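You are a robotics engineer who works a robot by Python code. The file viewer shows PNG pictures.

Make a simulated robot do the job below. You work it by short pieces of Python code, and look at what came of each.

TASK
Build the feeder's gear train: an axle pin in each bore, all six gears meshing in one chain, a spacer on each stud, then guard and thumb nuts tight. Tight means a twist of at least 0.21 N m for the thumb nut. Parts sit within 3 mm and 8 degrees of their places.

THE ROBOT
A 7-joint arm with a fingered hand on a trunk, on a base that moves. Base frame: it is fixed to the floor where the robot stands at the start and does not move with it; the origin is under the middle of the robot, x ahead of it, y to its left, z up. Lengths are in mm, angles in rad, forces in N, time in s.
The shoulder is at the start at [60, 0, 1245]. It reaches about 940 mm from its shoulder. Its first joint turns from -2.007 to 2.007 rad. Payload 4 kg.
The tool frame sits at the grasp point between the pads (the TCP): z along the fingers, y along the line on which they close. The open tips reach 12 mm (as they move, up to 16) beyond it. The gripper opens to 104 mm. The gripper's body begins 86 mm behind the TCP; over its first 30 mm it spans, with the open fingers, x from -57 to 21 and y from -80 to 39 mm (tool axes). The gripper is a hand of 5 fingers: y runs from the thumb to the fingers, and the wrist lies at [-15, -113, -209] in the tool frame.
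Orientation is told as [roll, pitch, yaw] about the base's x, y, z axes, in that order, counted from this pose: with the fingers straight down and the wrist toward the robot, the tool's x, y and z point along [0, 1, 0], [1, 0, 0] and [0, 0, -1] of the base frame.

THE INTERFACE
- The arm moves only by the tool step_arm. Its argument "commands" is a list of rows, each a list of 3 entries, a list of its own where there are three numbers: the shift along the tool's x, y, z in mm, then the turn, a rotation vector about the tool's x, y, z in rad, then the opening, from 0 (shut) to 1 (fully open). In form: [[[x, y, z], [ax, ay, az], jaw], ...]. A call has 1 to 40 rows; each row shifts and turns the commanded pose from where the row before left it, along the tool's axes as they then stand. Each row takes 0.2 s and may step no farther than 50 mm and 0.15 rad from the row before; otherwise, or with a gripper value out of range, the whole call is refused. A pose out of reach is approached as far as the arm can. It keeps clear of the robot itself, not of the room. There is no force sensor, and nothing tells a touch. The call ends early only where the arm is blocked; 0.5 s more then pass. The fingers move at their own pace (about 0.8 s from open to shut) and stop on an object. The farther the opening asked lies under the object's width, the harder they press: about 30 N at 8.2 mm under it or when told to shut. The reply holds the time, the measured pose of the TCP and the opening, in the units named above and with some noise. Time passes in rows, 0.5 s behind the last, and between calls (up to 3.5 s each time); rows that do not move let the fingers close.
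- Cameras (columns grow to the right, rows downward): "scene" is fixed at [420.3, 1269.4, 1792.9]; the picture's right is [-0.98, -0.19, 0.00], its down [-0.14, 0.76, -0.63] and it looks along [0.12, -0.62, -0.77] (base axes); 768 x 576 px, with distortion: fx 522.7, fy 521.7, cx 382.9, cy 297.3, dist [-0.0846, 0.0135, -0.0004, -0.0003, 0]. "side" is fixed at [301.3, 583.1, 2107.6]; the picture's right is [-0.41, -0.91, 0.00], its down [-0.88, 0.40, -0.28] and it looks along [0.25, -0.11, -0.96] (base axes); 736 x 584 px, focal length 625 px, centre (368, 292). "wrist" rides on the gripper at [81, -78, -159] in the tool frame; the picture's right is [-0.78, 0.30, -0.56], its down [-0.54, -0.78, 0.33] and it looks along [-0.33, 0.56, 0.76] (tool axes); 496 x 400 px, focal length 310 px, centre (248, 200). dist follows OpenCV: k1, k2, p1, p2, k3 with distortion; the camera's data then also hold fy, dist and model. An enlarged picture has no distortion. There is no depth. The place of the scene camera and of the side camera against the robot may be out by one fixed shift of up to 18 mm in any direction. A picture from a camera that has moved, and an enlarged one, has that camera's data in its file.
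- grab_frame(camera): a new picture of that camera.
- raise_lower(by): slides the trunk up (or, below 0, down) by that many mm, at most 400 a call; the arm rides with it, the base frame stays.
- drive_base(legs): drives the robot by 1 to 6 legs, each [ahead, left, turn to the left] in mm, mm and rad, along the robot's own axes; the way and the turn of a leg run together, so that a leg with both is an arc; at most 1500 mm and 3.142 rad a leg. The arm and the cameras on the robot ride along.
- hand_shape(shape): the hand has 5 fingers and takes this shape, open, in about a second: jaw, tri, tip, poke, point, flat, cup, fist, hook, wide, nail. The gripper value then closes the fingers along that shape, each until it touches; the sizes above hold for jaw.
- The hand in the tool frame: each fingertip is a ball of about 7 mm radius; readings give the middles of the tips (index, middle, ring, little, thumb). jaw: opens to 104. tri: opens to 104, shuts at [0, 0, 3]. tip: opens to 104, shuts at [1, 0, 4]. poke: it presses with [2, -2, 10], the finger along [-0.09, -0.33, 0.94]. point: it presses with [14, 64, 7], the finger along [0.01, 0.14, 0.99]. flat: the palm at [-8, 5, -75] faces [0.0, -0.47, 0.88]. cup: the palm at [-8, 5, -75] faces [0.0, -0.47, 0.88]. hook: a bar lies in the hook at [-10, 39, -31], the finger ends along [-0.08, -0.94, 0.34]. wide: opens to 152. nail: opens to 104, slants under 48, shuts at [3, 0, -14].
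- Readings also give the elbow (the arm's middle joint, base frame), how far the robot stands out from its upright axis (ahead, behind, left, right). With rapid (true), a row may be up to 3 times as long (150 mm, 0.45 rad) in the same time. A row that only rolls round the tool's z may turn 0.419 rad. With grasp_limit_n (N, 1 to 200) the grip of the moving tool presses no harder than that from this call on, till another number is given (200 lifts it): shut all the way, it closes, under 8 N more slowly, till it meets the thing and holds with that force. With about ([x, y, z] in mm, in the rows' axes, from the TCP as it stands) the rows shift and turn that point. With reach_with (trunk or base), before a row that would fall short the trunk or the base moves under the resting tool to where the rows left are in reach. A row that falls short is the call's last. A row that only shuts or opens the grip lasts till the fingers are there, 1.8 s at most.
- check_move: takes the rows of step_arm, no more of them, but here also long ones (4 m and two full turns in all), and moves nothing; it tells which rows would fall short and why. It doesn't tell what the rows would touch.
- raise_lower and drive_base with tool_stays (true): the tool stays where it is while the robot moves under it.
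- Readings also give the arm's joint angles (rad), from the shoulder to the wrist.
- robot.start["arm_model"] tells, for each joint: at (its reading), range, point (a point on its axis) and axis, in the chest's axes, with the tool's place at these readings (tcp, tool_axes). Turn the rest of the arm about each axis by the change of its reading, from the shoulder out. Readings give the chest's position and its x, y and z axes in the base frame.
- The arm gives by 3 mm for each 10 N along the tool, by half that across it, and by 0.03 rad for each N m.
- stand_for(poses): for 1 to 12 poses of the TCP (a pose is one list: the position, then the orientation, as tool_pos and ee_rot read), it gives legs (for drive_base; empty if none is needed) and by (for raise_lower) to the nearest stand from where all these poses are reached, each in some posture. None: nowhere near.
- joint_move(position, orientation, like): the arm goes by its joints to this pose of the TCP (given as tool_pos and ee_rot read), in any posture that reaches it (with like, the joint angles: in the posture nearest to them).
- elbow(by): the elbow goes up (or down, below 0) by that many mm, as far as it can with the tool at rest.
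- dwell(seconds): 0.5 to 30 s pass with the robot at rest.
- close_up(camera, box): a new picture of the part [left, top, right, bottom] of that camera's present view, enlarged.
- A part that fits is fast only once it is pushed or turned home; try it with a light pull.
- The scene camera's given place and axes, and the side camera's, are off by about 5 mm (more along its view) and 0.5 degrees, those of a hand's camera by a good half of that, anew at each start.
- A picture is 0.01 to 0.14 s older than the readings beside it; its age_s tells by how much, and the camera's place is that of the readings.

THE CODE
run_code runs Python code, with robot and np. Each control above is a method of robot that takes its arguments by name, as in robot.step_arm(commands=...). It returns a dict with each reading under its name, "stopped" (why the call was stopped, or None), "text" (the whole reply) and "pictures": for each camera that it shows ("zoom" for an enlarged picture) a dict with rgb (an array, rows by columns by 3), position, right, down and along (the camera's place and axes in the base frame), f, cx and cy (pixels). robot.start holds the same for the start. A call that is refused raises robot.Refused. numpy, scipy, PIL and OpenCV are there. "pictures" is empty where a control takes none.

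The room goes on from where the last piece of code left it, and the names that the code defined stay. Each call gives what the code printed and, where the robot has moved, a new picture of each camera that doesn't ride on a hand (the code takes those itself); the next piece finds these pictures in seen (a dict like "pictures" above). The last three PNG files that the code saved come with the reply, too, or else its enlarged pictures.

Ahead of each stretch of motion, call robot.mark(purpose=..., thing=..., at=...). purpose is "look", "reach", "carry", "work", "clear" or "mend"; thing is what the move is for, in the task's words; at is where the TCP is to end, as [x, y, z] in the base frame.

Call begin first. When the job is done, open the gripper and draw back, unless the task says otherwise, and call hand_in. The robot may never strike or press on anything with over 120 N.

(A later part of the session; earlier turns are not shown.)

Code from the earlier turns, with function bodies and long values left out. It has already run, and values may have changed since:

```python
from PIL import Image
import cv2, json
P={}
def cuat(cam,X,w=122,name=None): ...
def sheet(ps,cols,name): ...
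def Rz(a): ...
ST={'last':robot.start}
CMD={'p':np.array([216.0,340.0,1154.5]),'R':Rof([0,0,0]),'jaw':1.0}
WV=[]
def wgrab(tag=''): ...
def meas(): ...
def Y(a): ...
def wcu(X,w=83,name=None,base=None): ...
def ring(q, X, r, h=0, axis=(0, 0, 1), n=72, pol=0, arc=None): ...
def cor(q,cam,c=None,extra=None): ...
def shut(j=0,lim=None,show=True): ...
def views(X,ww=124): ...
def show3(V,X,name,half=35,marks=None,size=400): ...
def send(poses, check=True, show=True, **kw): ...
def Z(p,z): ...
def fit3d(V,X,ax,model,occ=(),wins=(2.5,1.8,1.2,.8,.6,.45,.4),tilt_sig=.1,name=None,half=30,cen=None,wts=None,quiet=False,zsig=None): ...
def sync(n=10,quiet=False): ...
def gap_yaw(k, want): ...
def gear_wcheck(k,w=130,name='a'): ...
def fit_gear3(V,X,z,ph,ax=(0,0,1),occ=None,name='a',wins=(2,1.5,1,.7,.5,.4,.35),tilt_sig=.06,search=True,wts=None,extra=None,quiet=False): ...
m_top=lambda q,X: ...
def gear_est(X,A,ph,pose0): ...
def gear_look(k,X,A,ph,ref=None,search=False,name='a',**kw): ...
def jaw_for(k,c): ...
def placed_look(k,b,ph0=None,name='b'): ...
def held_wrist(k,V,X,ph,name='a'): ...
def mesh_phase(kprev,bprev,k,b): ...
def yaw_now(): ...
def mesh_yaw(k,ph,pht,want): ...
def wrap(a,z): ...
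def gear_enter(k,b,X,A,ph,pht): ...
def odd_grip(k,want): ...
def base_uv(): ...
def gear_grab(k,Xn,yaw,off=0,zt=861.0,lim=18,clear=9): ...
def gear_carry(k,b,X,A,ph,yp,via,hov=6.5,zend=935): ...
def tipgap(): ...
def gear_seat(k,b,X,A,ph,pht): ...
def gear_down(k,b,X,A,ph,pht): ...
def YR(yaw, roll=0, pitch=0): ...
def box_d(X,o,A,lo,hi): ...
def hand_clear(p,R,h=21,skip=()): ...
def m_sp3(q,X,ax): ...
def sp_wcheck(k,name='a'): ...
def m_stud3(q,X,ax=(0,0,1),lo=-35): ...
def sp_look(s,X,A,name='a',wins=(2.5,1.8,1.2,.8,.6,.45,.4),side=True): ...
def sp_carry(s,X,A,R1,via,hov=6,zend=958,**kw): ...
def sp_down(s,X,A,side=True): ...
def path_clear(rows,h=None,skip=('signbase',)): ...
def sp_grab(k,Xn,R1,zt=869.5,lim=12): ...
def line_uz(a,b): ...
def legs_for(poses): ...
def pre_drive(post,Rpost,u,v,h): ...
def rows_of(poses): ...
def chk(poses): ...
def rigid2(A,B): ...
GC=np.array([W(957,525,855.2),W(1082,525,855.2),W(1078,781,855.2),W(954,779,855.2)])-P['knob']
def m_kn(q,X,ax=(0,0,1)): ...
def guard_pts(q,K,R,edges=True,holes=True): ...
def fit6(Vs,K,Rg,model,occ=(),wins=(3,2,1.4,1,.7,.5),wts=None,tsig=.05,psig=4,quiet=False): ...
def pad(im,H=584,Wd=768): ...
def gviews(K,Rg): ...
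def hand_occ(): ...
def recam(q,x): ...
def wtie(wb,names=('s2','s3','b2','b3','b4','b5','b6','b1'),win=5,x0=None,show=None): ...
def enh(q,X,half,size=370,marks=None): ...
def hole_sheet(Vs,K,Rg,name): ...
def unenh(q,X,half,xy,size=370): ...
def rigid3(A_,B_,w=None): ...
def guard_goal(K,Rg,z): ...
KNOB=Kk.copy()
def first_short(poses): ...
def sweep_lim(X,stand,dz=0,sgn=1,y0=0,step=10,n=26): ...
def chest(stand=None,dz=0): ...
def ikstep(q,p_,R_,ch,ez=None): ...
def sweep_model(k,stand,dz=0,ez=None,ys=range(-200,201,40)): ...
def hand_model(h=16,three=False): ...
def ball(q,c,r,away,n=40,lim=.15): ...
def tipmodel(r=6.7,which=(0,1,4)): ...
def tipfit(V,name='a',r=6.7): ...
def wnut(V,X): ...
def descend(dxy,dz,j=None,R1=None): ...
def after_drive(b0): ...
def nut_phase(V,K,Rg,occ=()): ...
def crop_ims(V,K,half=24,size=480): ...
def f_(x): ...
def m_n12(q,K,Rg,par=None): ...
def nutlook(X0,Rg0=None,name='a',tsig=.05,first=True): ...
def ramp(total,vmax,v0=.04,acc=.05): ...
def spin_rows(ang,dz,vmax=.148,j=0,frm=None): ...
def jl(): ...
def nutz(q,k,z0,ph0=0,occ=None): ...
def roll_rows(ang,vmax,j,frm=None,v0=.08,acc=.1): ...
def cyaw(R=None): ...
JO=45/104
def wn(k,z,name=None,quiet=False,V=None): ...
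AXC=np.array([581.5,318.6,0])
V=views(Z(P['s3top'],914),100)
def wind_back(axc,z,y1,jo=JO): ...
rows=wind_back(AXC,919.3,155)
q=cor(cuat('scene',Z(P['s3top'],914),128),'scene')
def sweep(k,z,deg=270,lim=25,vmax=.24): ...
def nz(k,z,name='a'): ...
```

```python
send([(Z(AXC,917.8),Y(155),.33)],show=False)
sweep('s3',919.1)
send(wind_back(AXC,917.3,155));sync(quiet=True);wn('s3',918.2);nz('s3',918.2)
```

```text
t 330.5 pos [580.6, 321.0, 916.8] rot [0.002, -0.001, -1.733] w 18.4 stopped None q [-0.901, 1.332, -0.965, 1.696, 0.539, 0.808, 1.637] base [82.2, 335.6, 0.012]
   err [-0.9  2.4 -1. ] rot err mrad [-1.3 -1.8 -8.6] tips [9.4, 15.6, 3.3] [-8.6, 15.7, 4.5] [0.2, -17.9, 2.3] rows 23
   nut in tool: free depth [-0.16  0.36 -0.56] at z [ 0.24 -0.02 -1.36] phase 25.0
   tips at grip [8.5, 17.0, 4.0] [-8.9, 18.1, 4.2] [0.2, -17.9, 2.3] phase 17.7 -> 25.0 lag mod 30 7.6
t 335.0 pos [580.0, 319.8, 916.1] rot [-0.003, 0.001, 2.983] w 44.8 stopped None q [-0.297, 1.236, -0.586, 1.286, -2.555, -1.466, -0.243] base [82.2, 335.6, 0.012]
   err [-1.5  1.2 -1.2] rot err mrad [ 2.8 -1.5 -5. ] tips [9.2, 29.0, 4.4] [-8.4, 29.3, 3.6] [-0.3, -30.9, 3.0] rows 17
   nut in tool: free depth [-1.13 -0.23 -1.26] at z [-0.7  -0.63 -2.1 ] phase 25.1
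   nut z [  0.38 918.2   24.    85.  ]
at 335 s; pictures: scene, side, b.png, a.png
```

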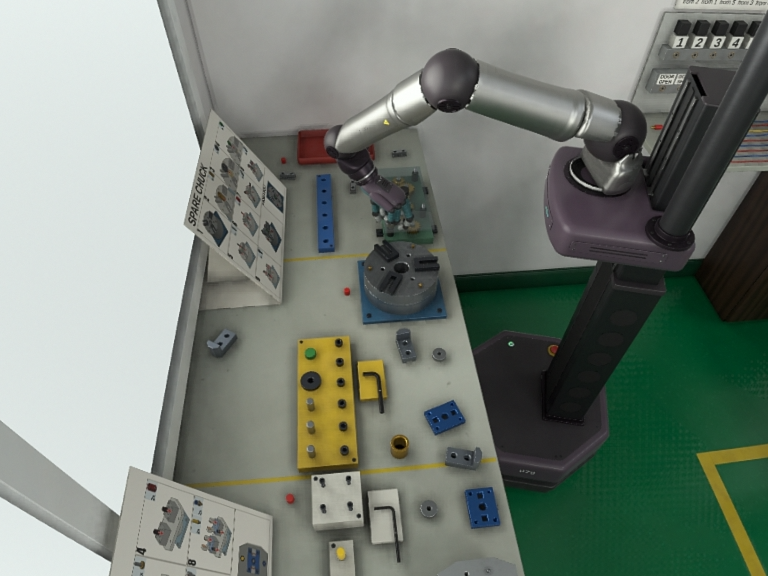

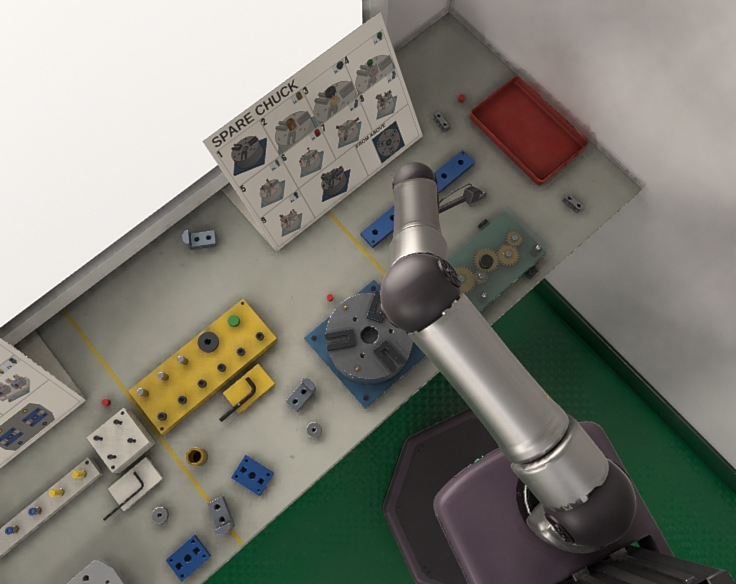

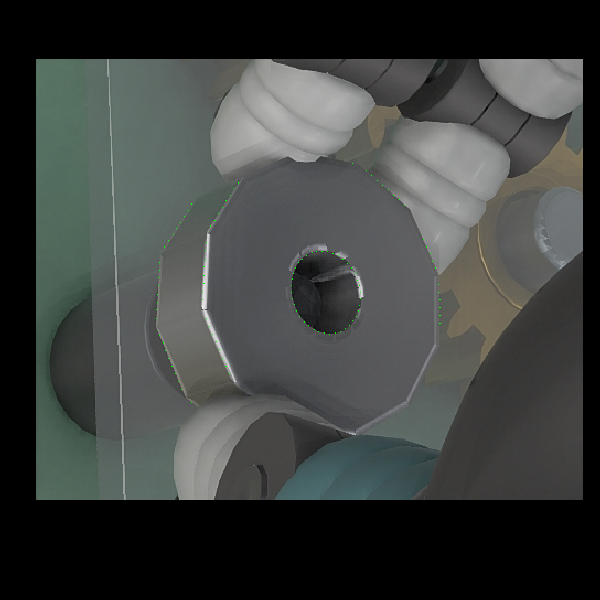

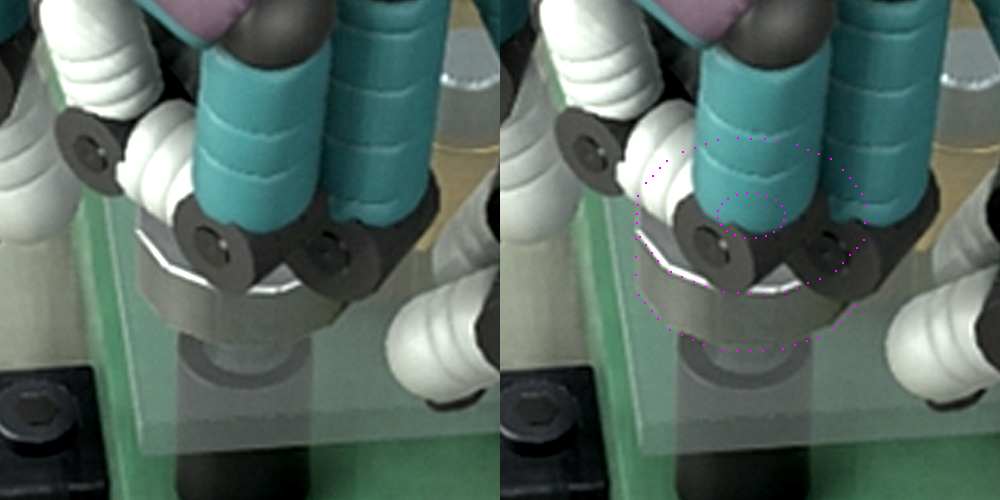

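```python
send([(Z(AXC,917.8),Y(155),.33)],show=False)
shut(0,200)
_,_,phA=wn('s3',918.2);yA_=yaw_now();TRK=[]
def stage(k,z,deg,vmax=.22,name='b'):
    global phA,yA_
    r=send(roll_rows(np.radians(-deg),vmax,0,v0=.05,acc=.06),show=False);Kw,Xz,b_=wn(k,z,name,quiet=True);pm,Rm=meas()
    dy=(yaw_now()-yA_+180)%360-180;lag=(b_-phA-dy+10)%30-10;phA,yA_=b_,yaw_now();t=r['fingertips']
    print('yaw',round(cyaw(),1),'yaw err mrad',round(np.radians((yaw_now()-cyaw()+180)%360-180)*1e3,1),'phase',round(b_,1),'lag',round(lag,1),'tips',t[0],t[1],t[4],'w',r['gripper_width'],'nut',(Rm.T@(Xz-pm)).round(1),'err',(pm-CMD['p']).round(1),r['stopped'])
    return lag
lag=stage('s3',917.8,140)
```

```text
t 337.1 pos [580.7, 319.9, 917.5] rot [-0.003, 0.0, 2.992] w 21.4 stopped None q [-0.297, 1.237, -0.586, 1.281, -2.56, -1.47, -0.246] base [82.2, 335.6, 0.012]
   tips [10.2, 16.7, 3.7] [-10.2, 17.3, 2.9] [1.9, -17.2, 2.1]
   nut in tool: free depth [-1.96 -1.97 -0.34] at z [-1.78 -2.14 -0.69] phase 25.1
yaw 15.0 yaw err mrad -3.5 phase 5.1 lag 0.5 tips [8.7, 15.3, 3.9] [-8.4, 15.8, 3.3] [1.9, -17.2, 2.1] w 20.9 nut [-1.9  1.7 -0. ] err [-1.3  0.2  0. ] None
at 341 s; pictures: scene, side, b.png
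```

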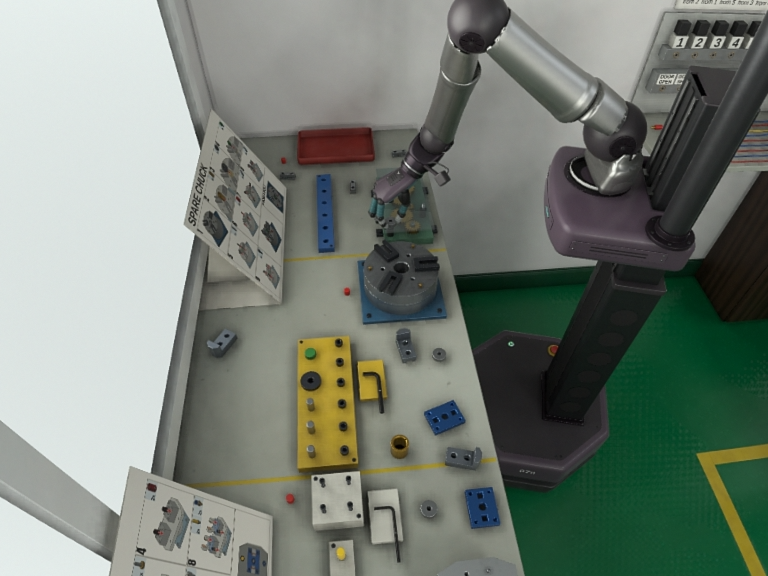

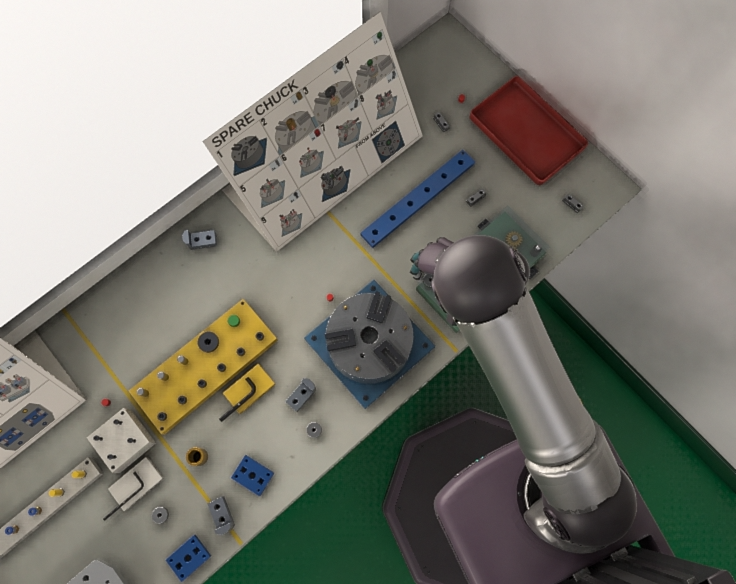

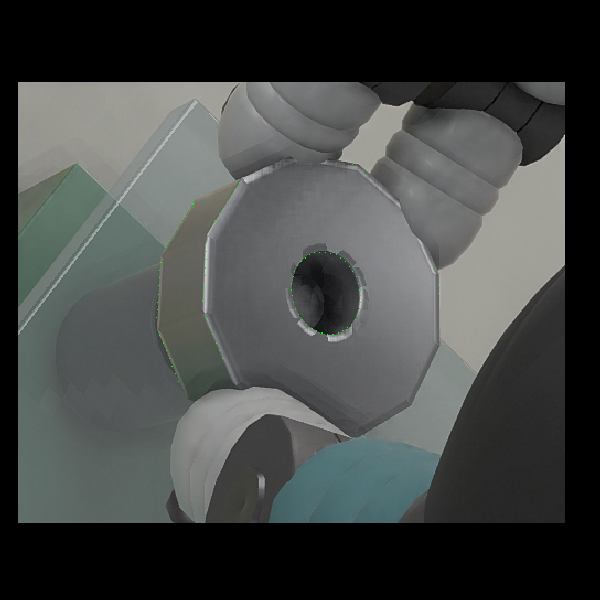

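```python
lag=stage('s3',917.5,70,name='a')
t=ST['last']['fingertips']
if abs(lag)<4 and abs((t[0][0]+t[1][0])/2-t[4][0])<3.5: lag=stage('s3',917.3,70)
jl()
```

```text
yaw -55.0 yaw err mrad -0.8 phase 0.0 lag 4.7 tips [8.8, 14.6, 4.2] [-8.0, 15.6, 2.7] [-1.5, -18.5, 2.1] w 20.0 nut [-0.4 -0.5  0.1] err [-0.8  0.5 -0.2] None
   elbow [ 507.  403. 1425.] allow [3.142, -6.283] yaw -55.0
at 343 s; pictures: scene, side, a.png
```

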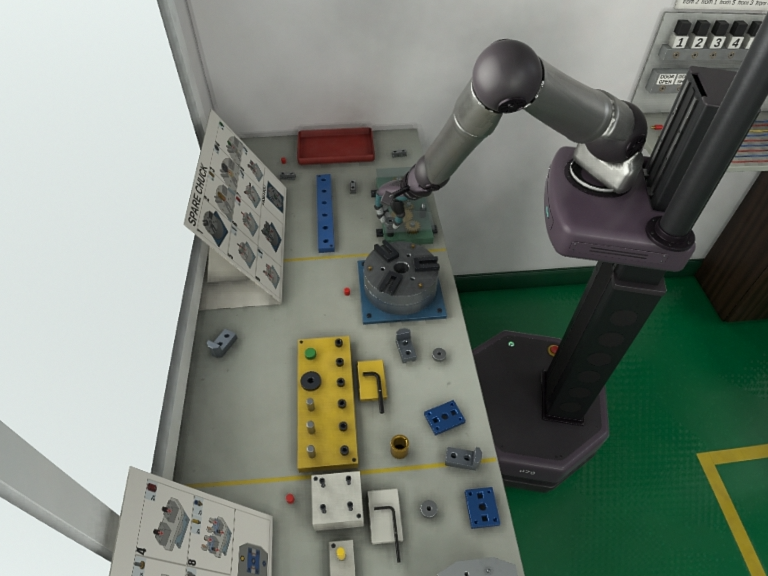

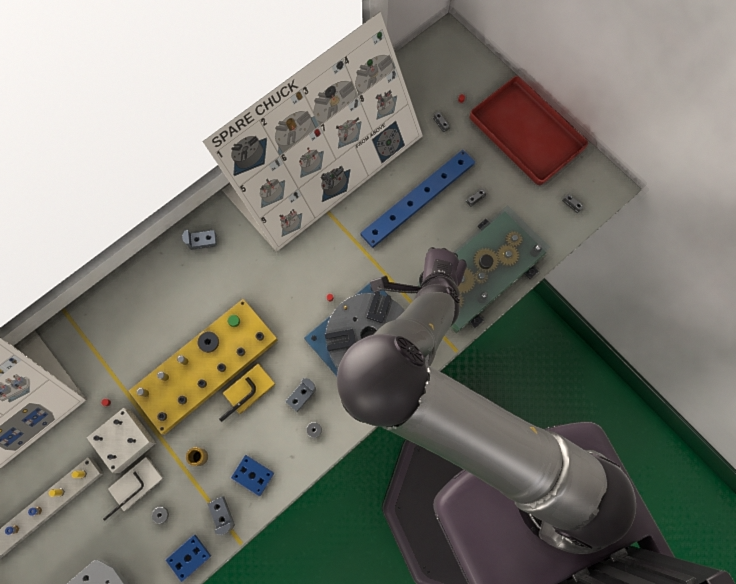

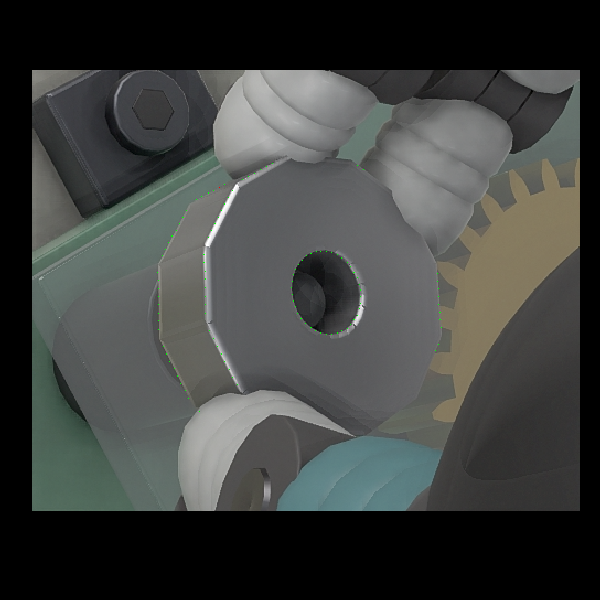

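```python
lag=stage('s3',917.4,50,name='b');jl();nz('s3',917.4)
```

```text
yaw -105.0 yaw err mrad -4.1 phase 7.7 lag -2.2 tips [8.8, 14.6, 4.2] [-9.2, 16.3, 3.0] [-1.2, -17.7, 2.1] w 19.5 nut [-1.4 -1.4 -0. ] err [-0.1 -0.5 -0.4] None
   elbow [ 502.  486. 1336.] allow [2.269, -6.283] yaw -105.2
   nut z [  0.4  918.15   9.    77.  ]
at 345 s; pictures: scene, side, b.png, a.png
```

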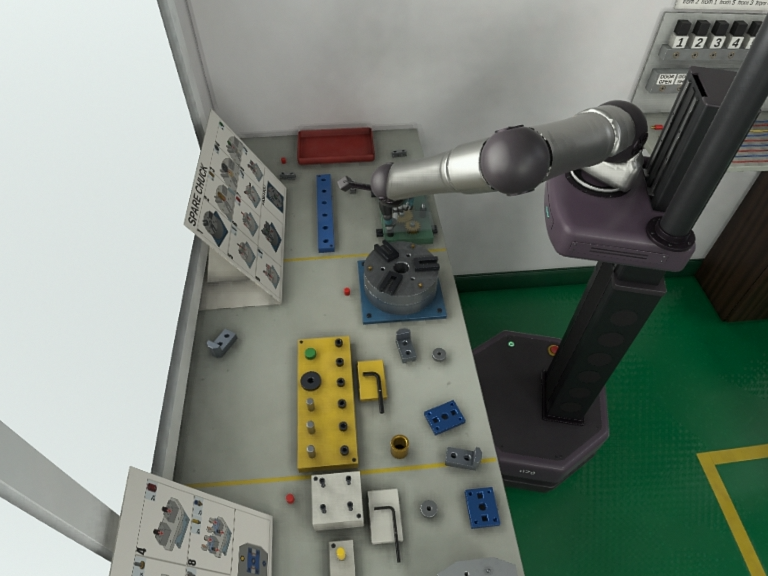

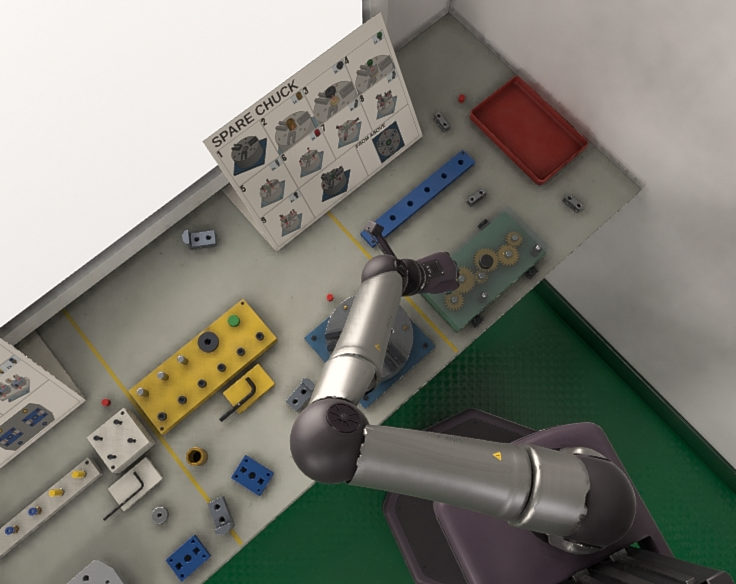

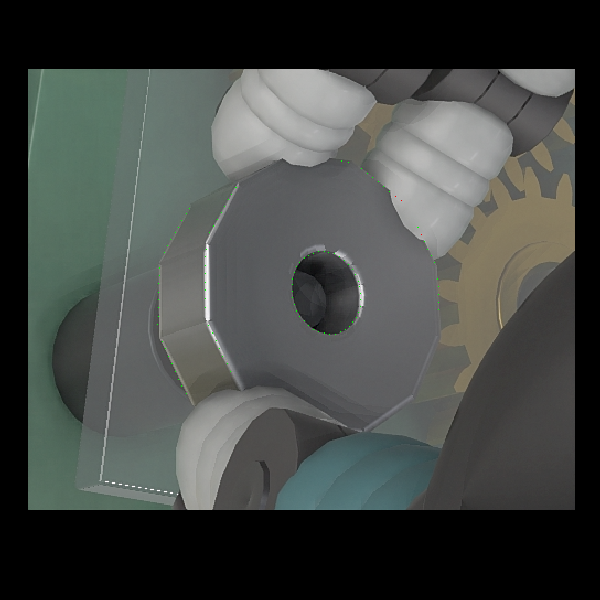

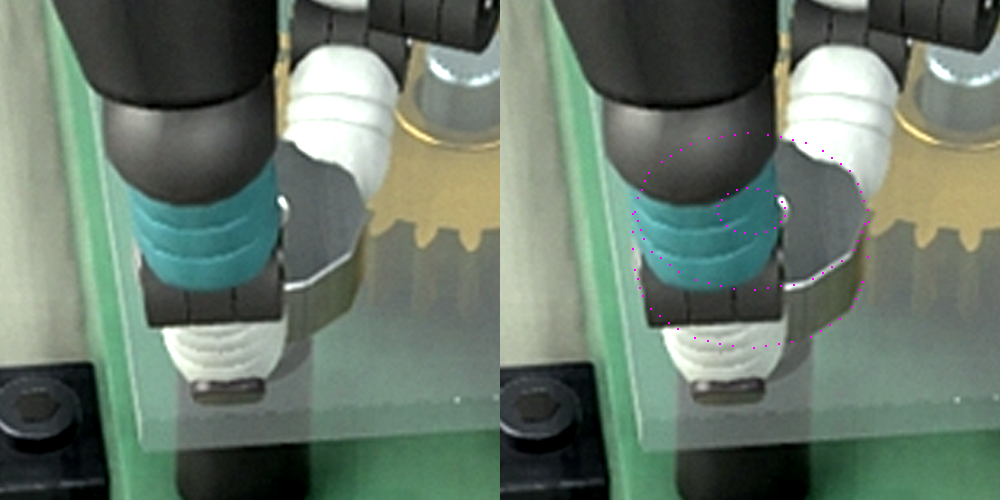

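```python
Kw,Xz,_=wn('s3',917.8);q=cor(wcu(Kw-[0,0,3],83,base=cor(WV[-1],'wrist')),'wrist')
qs=[cor(wcu(Kw-[0,0,3],83,base=cor(WV[-1],'wrist')),'wrist') for i in range(4)];qa=dict(q);qa['rgb']=np.mean([x['rgb'] for x in qs+[q]],0).astype('u1')
ims=[enh(qa,Kw-[0,0,1],7,500)]
for d_ in (4.85,5.7): ims.append(enh(qa,Kw-[0,0,1],7,500,marks=np.vstack([ring(q,Kw,4.3,0,n=40)[0],ring(q,Kw-[0,0,d_],3,0,n=40)[0]])))
sheet(ims,3,'a')
qc_=cor(cuat('scene',Z(P['s3top'],912),128),'scene');qs_=cor(cuat('side',Z(P['s3top'],912)),'side')
sheet([enh(qc_,Z(P['s3top'],912),24,700,marks=m_n12(qc_,Z(P['s3top'],z_),Rz(np.radians(7.7)))[0][::2]) for z_ in (917.3,918.2)],2,'b')
```

```text
nut in tool: free depth [-1.38 -1.46 -0.15] at z [-1.25 -1.58 -0.4 ] phase 7.7
at 345 s; pictures: a.png, b.png
```

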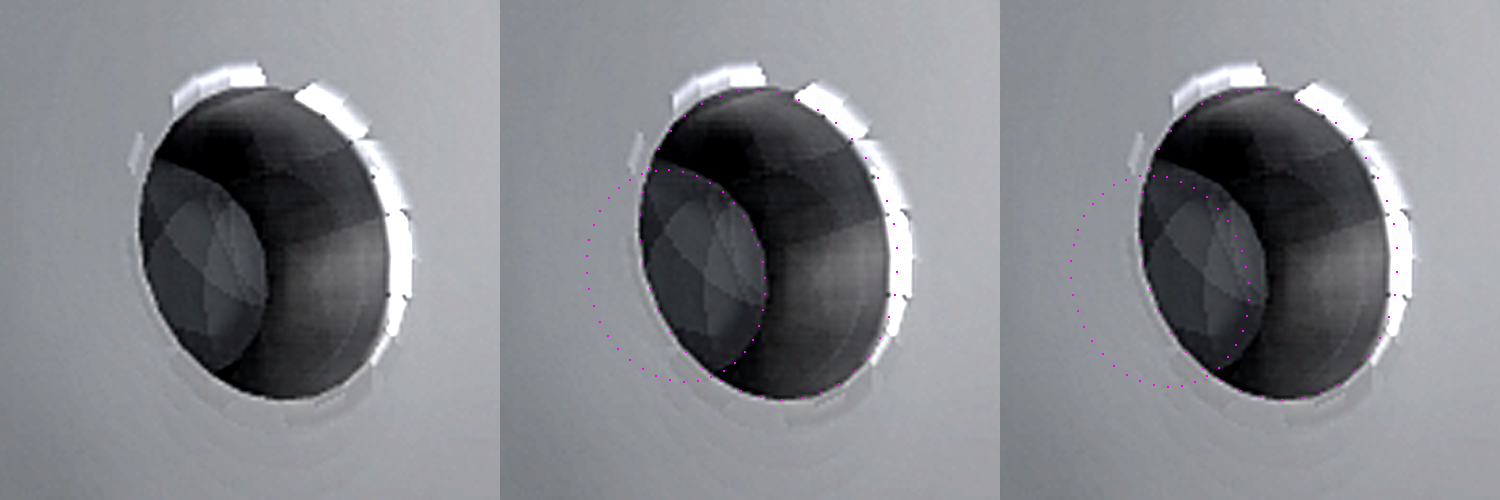

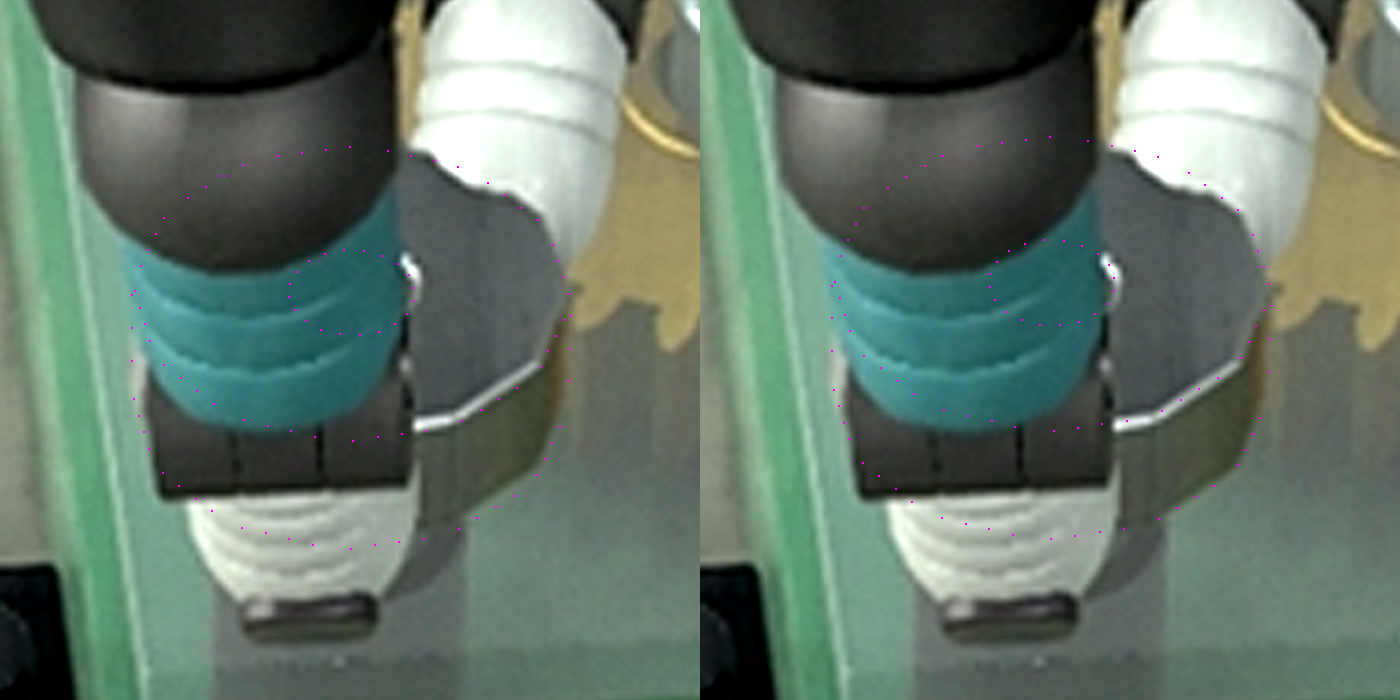

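```python
lag=stage('s3',917.3,50,name='b');jl();print(ST['last']['joint angles'])
```

```text
yaw -155.0 yaw err mrad -4.5 phase 17.6 lag -0.1 tips [9.3, 16.2, 4.4] [-9.2, 17.7, 2.9] [0.0, -17.4, 1.6] w 20.1 nut [-2.8 -0.4  0.5] err [-0.1 -0.8  0. ] None
   elbow [ 544.  432. 1305.] allow [1.396, -6.283] yaw -155.3
[-0.728, 1.403, -1.005, 1.436, 0.654, 1.309, 2.108]
at 347 s; pictures: scene, side, b.png
```

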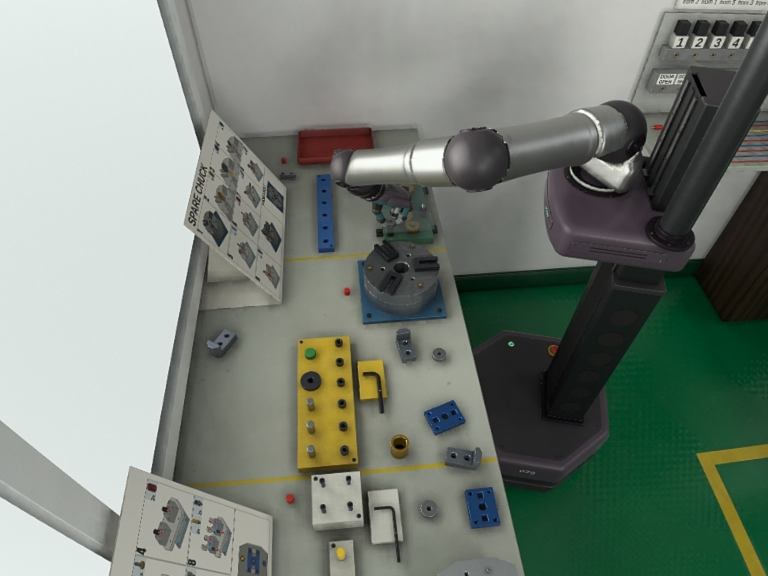

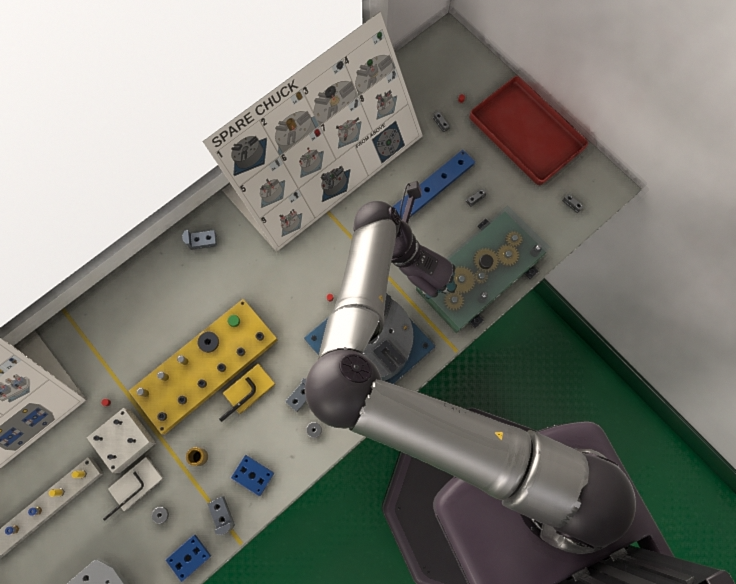

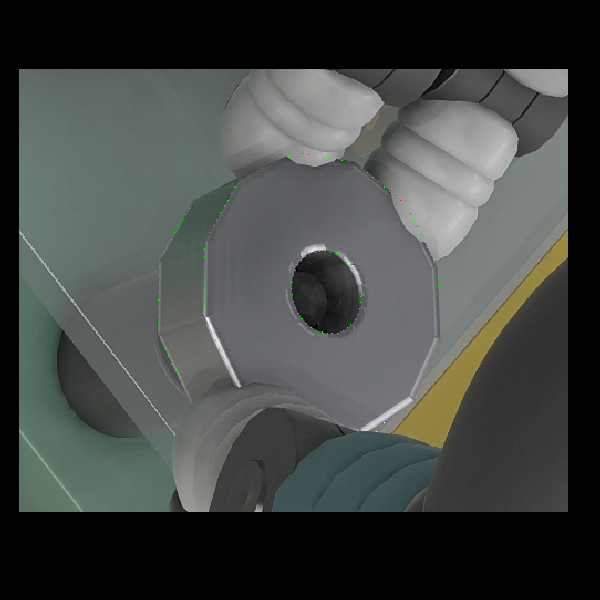

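```python
lag=stage('s3',917.2,50,name='b');jl();print(ST['last']['joint angles']);nz('s3',917.2)
```

```text
yaw 155.0 yaw err mrad 3.0 phase 25.2 lag -2.8 tips [9.3, 16.2, 4.4] [-9.6, 16.7, 3.2] [1.2, -18.4, 1.9] w 19.7 nut [-4.1 -0.1  0.1] err [-0.3 -1.  -0.5] None
   elbow [ 570.  355. 1298.] allow [0.524, -6.283] yaw 155.2
[-0.48, 1.422, -0.976, 1.278, 0.927, 1.646, 2.712]
   nut z [  0.42 916.95  27.    70.  ]
at 349 s; pictures: scene, side, b.png, a.png
```

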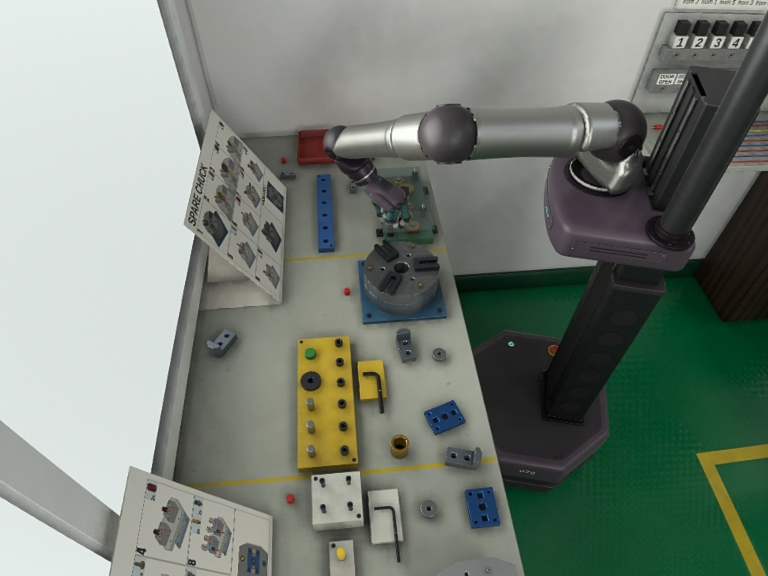

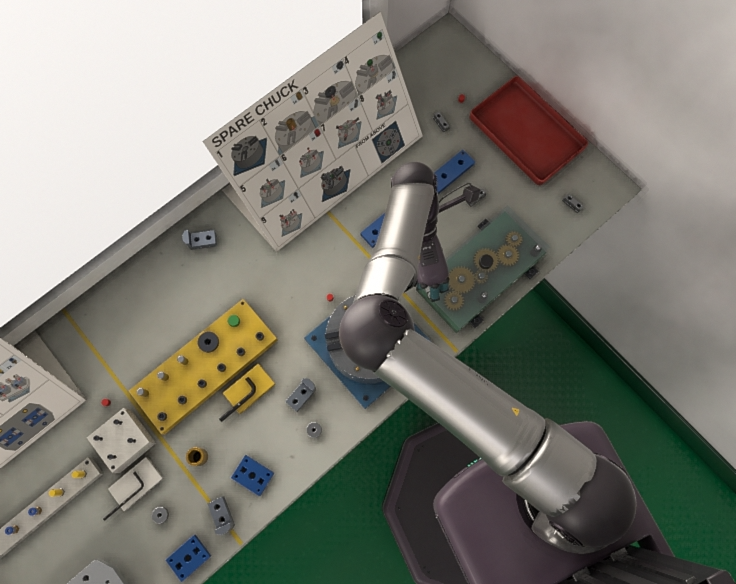

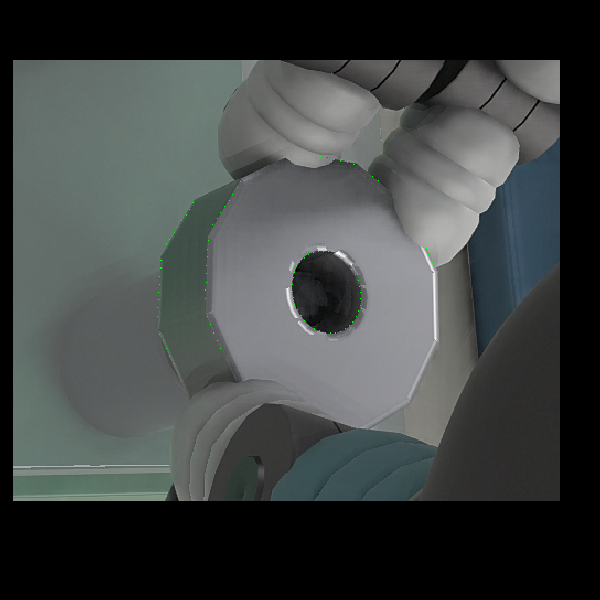

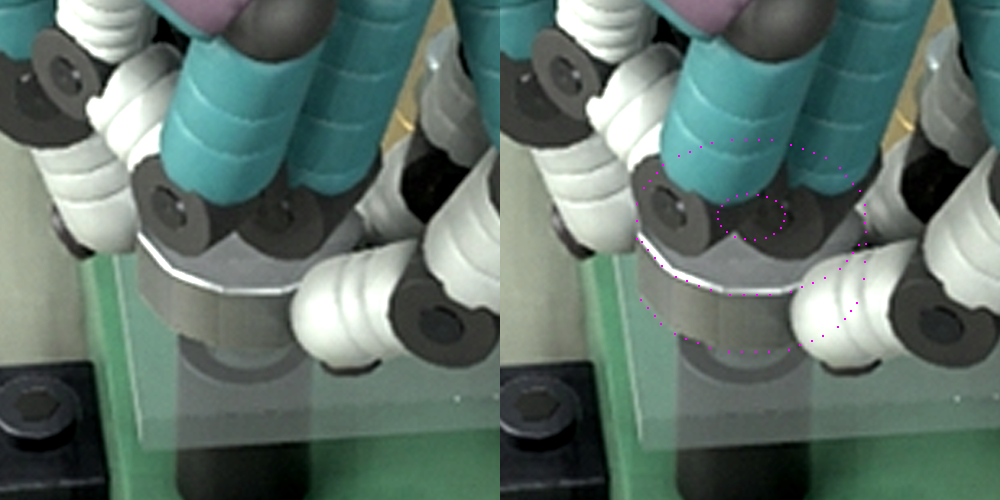

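```python
sync(quiet=True);print(CMD['p'])
AXC=np.array([581.2,318.6,0])
send(wind_back(AXC,916.8,-50));sync(quiet=True);jl();wn('s3',916.95,'a');nz('s3',916.95,'b')
```

```text
[581.585 318.933 917.734]
t 353.1 pos [581.4, 317.6, 917.2] rot [0.0, -0.001, -0.593] w 43.8 stopped None q [-0.62, 1.002, -0.586, 2.082, 0.154, -0.255, 0.822] base [82.2, 335.6, 0.012]
   err [ 0.2 -1.   0.4] rot err mrad [-0.6 -0.8 -3.1] tips [8.6, 30.6, 4.2] [-9.1, 30.4, 3.4] [-0.5, -30.7, 3.0] rows 13
   elbow [ 510.  380. 1432.] allow [3.142, -6.283] yaw -50.2
   nut in tool: free depth [ 0.49 -2.07  1.11] at z [ 0.93 -2.48  0.25] phase 27.5
   nut z [  0.49 916.95  27.   180.  ]
at 353 s; pictures: scene, side, a.png, b.png
```

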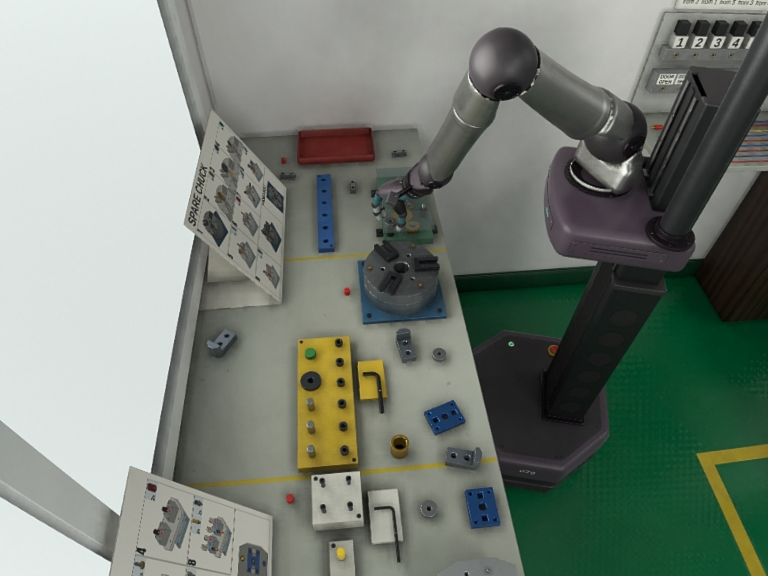

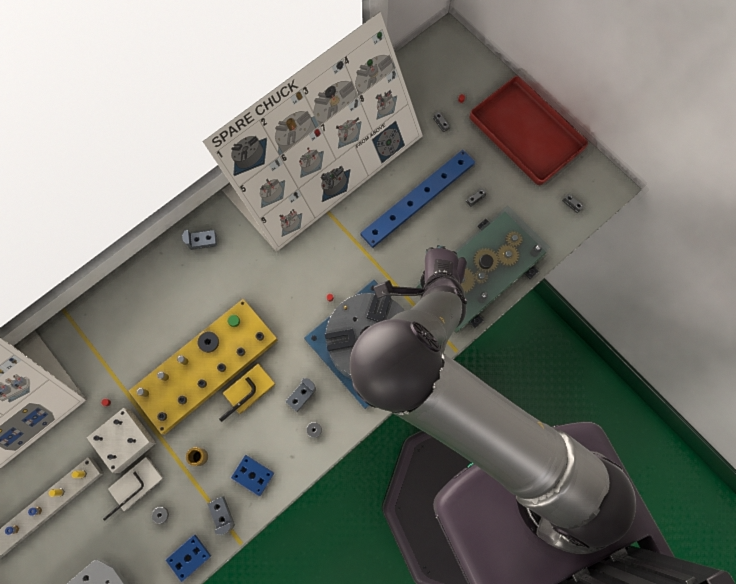

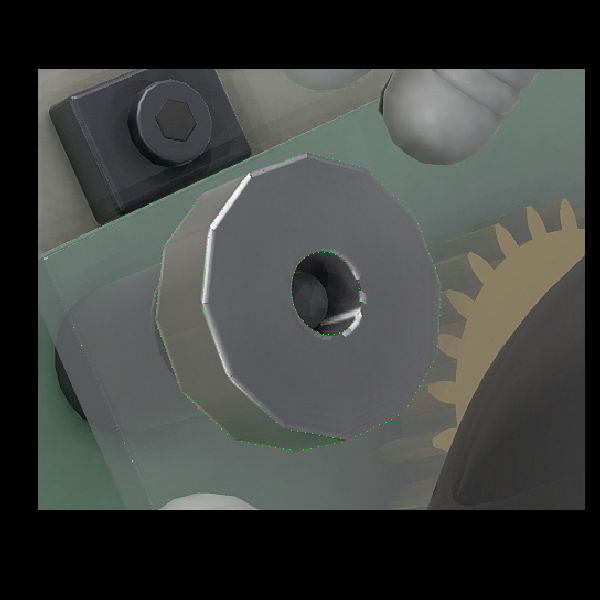

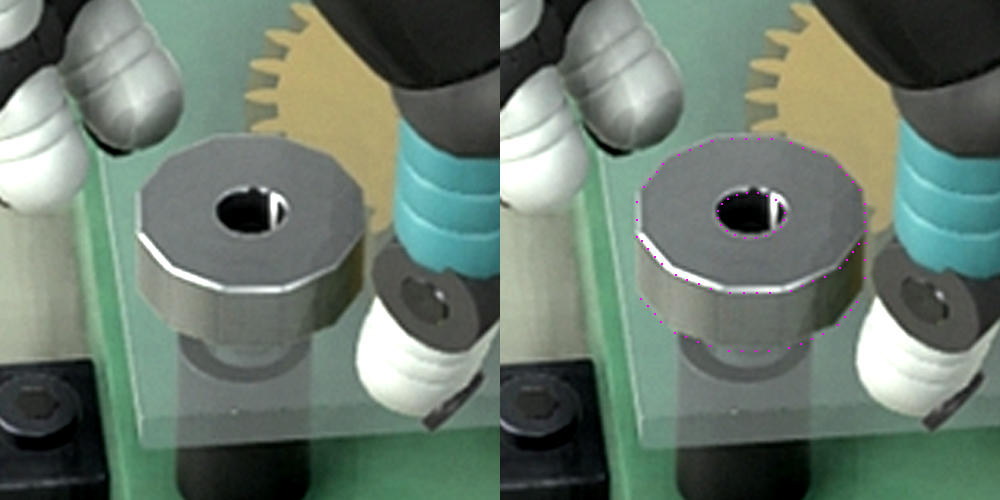

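```python
send([(CMD['p']+[-.2,.7,-.2],CMD['R'],.33)],show=False);shut(0,200)
_,_,phA=wn('s3',917);yA_=yaw_now()
lag=stage('s3',916.9,50,vmax=.18,name='a')
t=ST['last']['fingertips']
if abs(lag)<6 and abs((t[0][0]+t[1][0])/2-t[4][0])<3.5: lag=stage('s3',916.8,50,vmax=.18)
jl()
```

```text
t 355.5 pos [579.5, 320.0, 916.9] rot [-0.001, -0.001, -0.593] w 16.6 stopped None q [-0.623, 1.004, -0.588, 2.082, 0.157, -0.255, 0.824] base [82.2, 335.6, 0.012]
   tips [11.9, 13.8, 4.1] [-9.2, 15.9, 3.9] [0.2, -19.0, 3.1]
   nut in tool: free depth [-0.43  0.52 -0.99] at z [-0.89  0.95 -0.1 ] phase 2.3
yaw -100.0 yaw err mrad 0.9 phase 12.5 lag -0.0 tips [9.0, 15.1, 3.9] [-7.3, 16.2, 4.3] [-0.4, -20.1, 3.0] w 17.1 nut [-2.4 -1.5  0.7] err [ 0.6 -1.4  0.9] None
yaw -150.0 yaw err mrad 2.6 phase 17.6 lag -5.0 tips [7.9, 14.5, 4.6] [-8.6, 15.7, 4.6] [1.4, -19.3, 3.3] w 17.8 nut [-2.3 -1.6 -1.7] err [-0.  -1.3 -1.6] None
   elbow [ 537.  443. 1298.] allow [1.396, -6.283] yaw -149.9
at 360 s; pictures: scene, side, a.png, b.png
```

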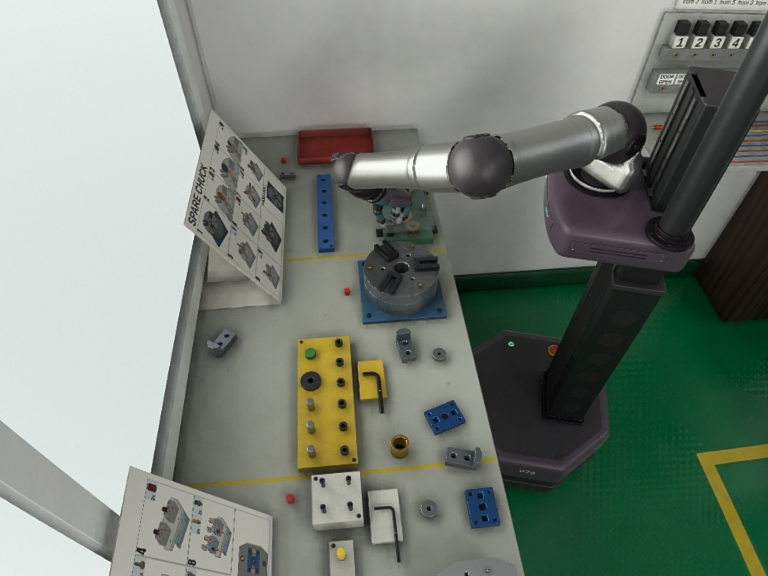

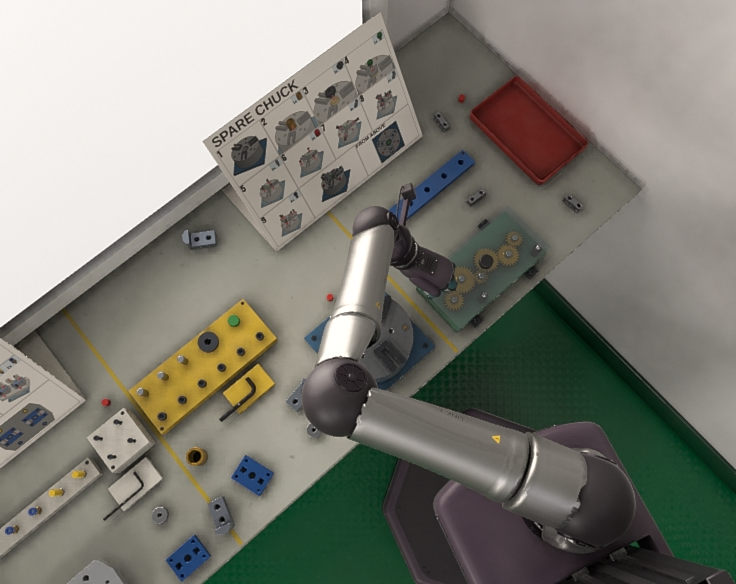

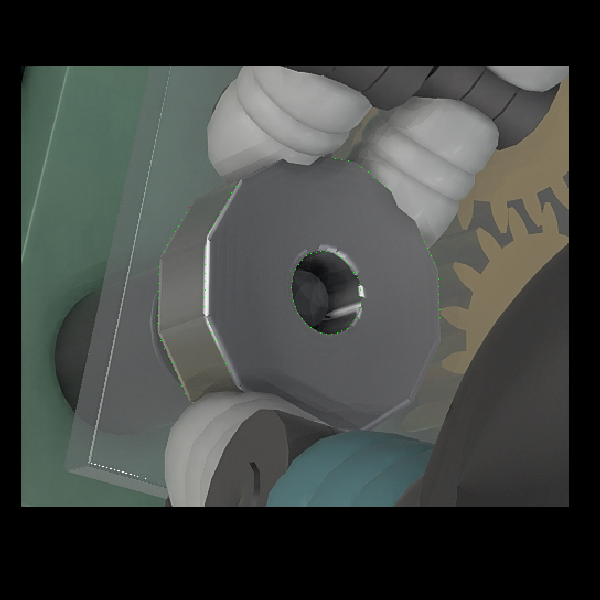

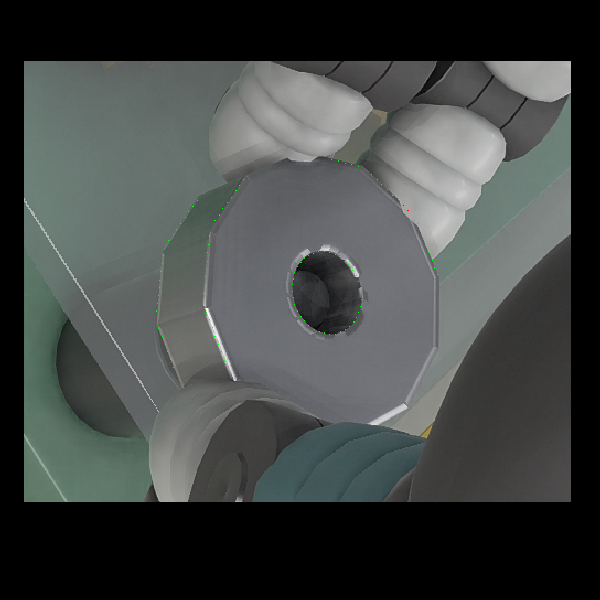

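```python
lag=stage('s3',916.6,55,vmax=.18,name='b');jl();nz('s3',916.6)
```

```text
yaw 155.0 yaw err mrad -0.7 phase 25.1 lag 2.7 tips [10.0, 15.0, 4.9] [-8.0, 16.3, 4.6] [0.8, -17.4, 3.5] w 15.9 nut [-2.5 -1.6 -1.3] err [-0.4 -1.  -1.4] None
   elbow [ 567.  354. 1293.] allow [0.524, -6.283] yaw 154.9
   nut z [  0.52 916.35  27.    63.  ]
at 362 s; pictures: scene, side, b.png, a.png
```

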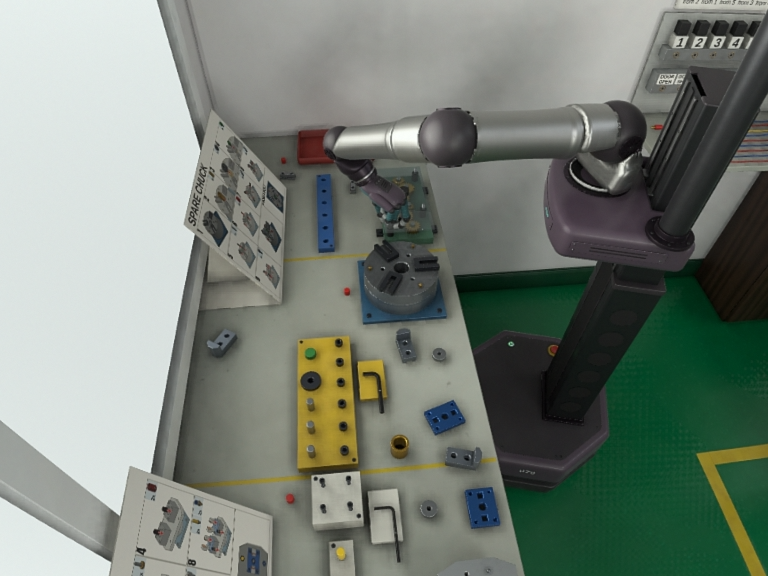

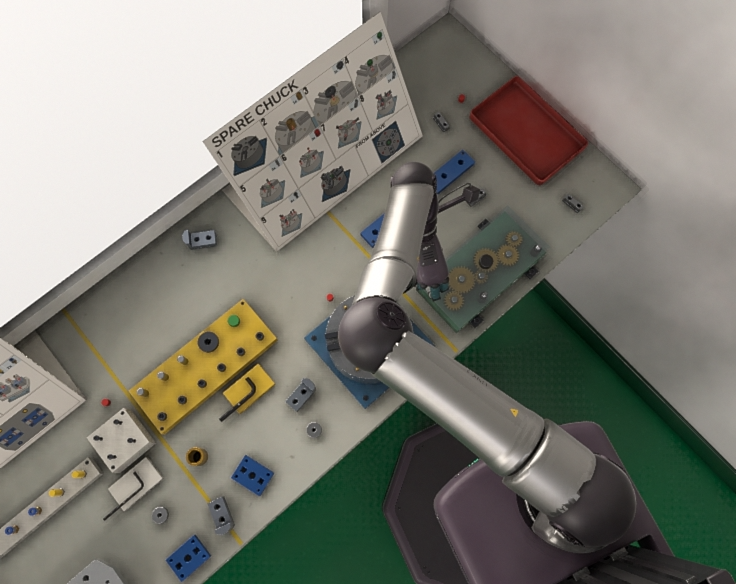

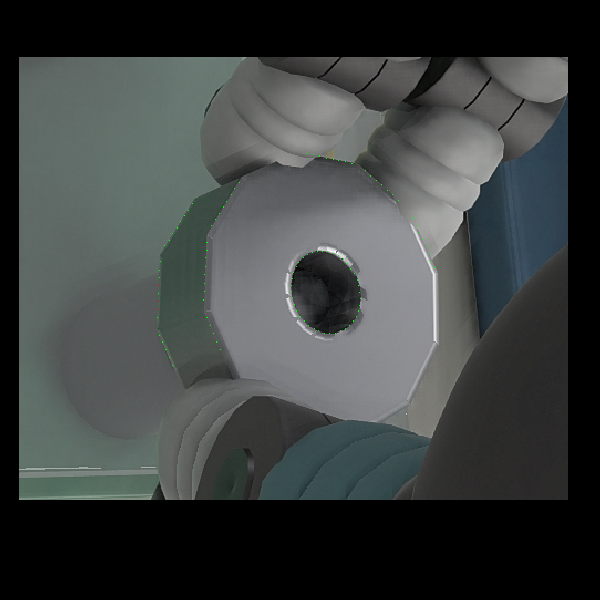

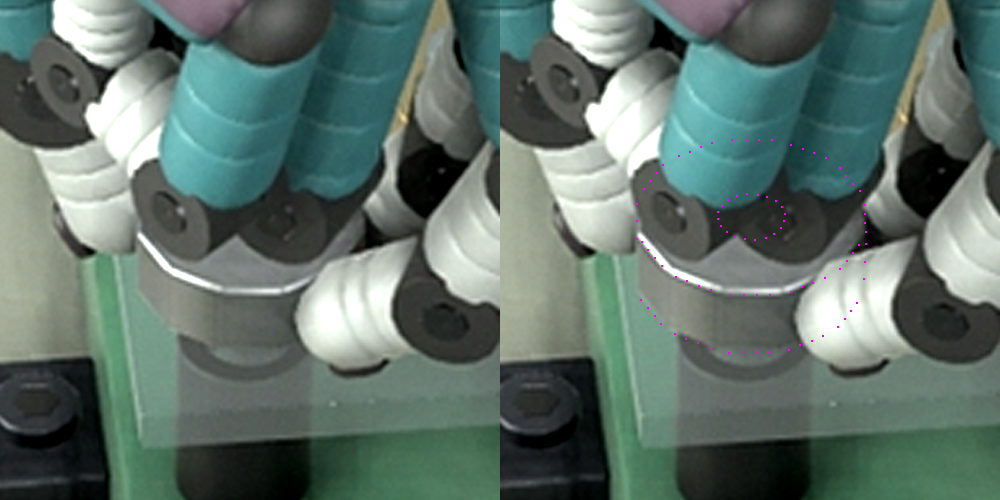

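```python
Kc=KNOB.copy();Rg0=Rz(np.radians(-.18))
qs_=cor(cuat('side',Kc+[0,-20,-25]),'side');qc_=cor(cuat('scene',Kc+[0,0,-30],128),'scene')
Kk,axk=fit3d([qs_,qc_],Kc,[0,0,1],m_kn,occ=hand_occ(),half=25,cen=-10,tilt_sig=.01)
ims=[]
for X_ in (P['s1top']-[0,0,10.3],P['s2top']-[0,0,10.3],Kc+Rg0@GC[0],Kc+Rg0@GC[3]):
    a_=cor(cuat('side',X_),'side');b_=cor(cuat('scene',X_,128),'scene')
    ims.append([enh(q,X_,14,370,marks=np.vstack([X_[None],ring(q,X_,5.65,0,n=12)[0]])) for q in (a_,b_)])
sheet([i[0] for i in ims]+[i[1] for i in ims],4,'a')
wgrab();Image.fromarray(cv2.resize(WV[-1]['rgb'],None,fx=2,fy=2,interpolation=cv2.INTER_CUBIC)).save('b.png')
```

```text
fit [569.4  200.84 922.63] tilt deg [-0.07  0.29] inl [(127, 134), (0, 0)] sd [0.45 0.6  1.83] [0.52 0.48]
at 362 s; pictures: a.png, b.png
```

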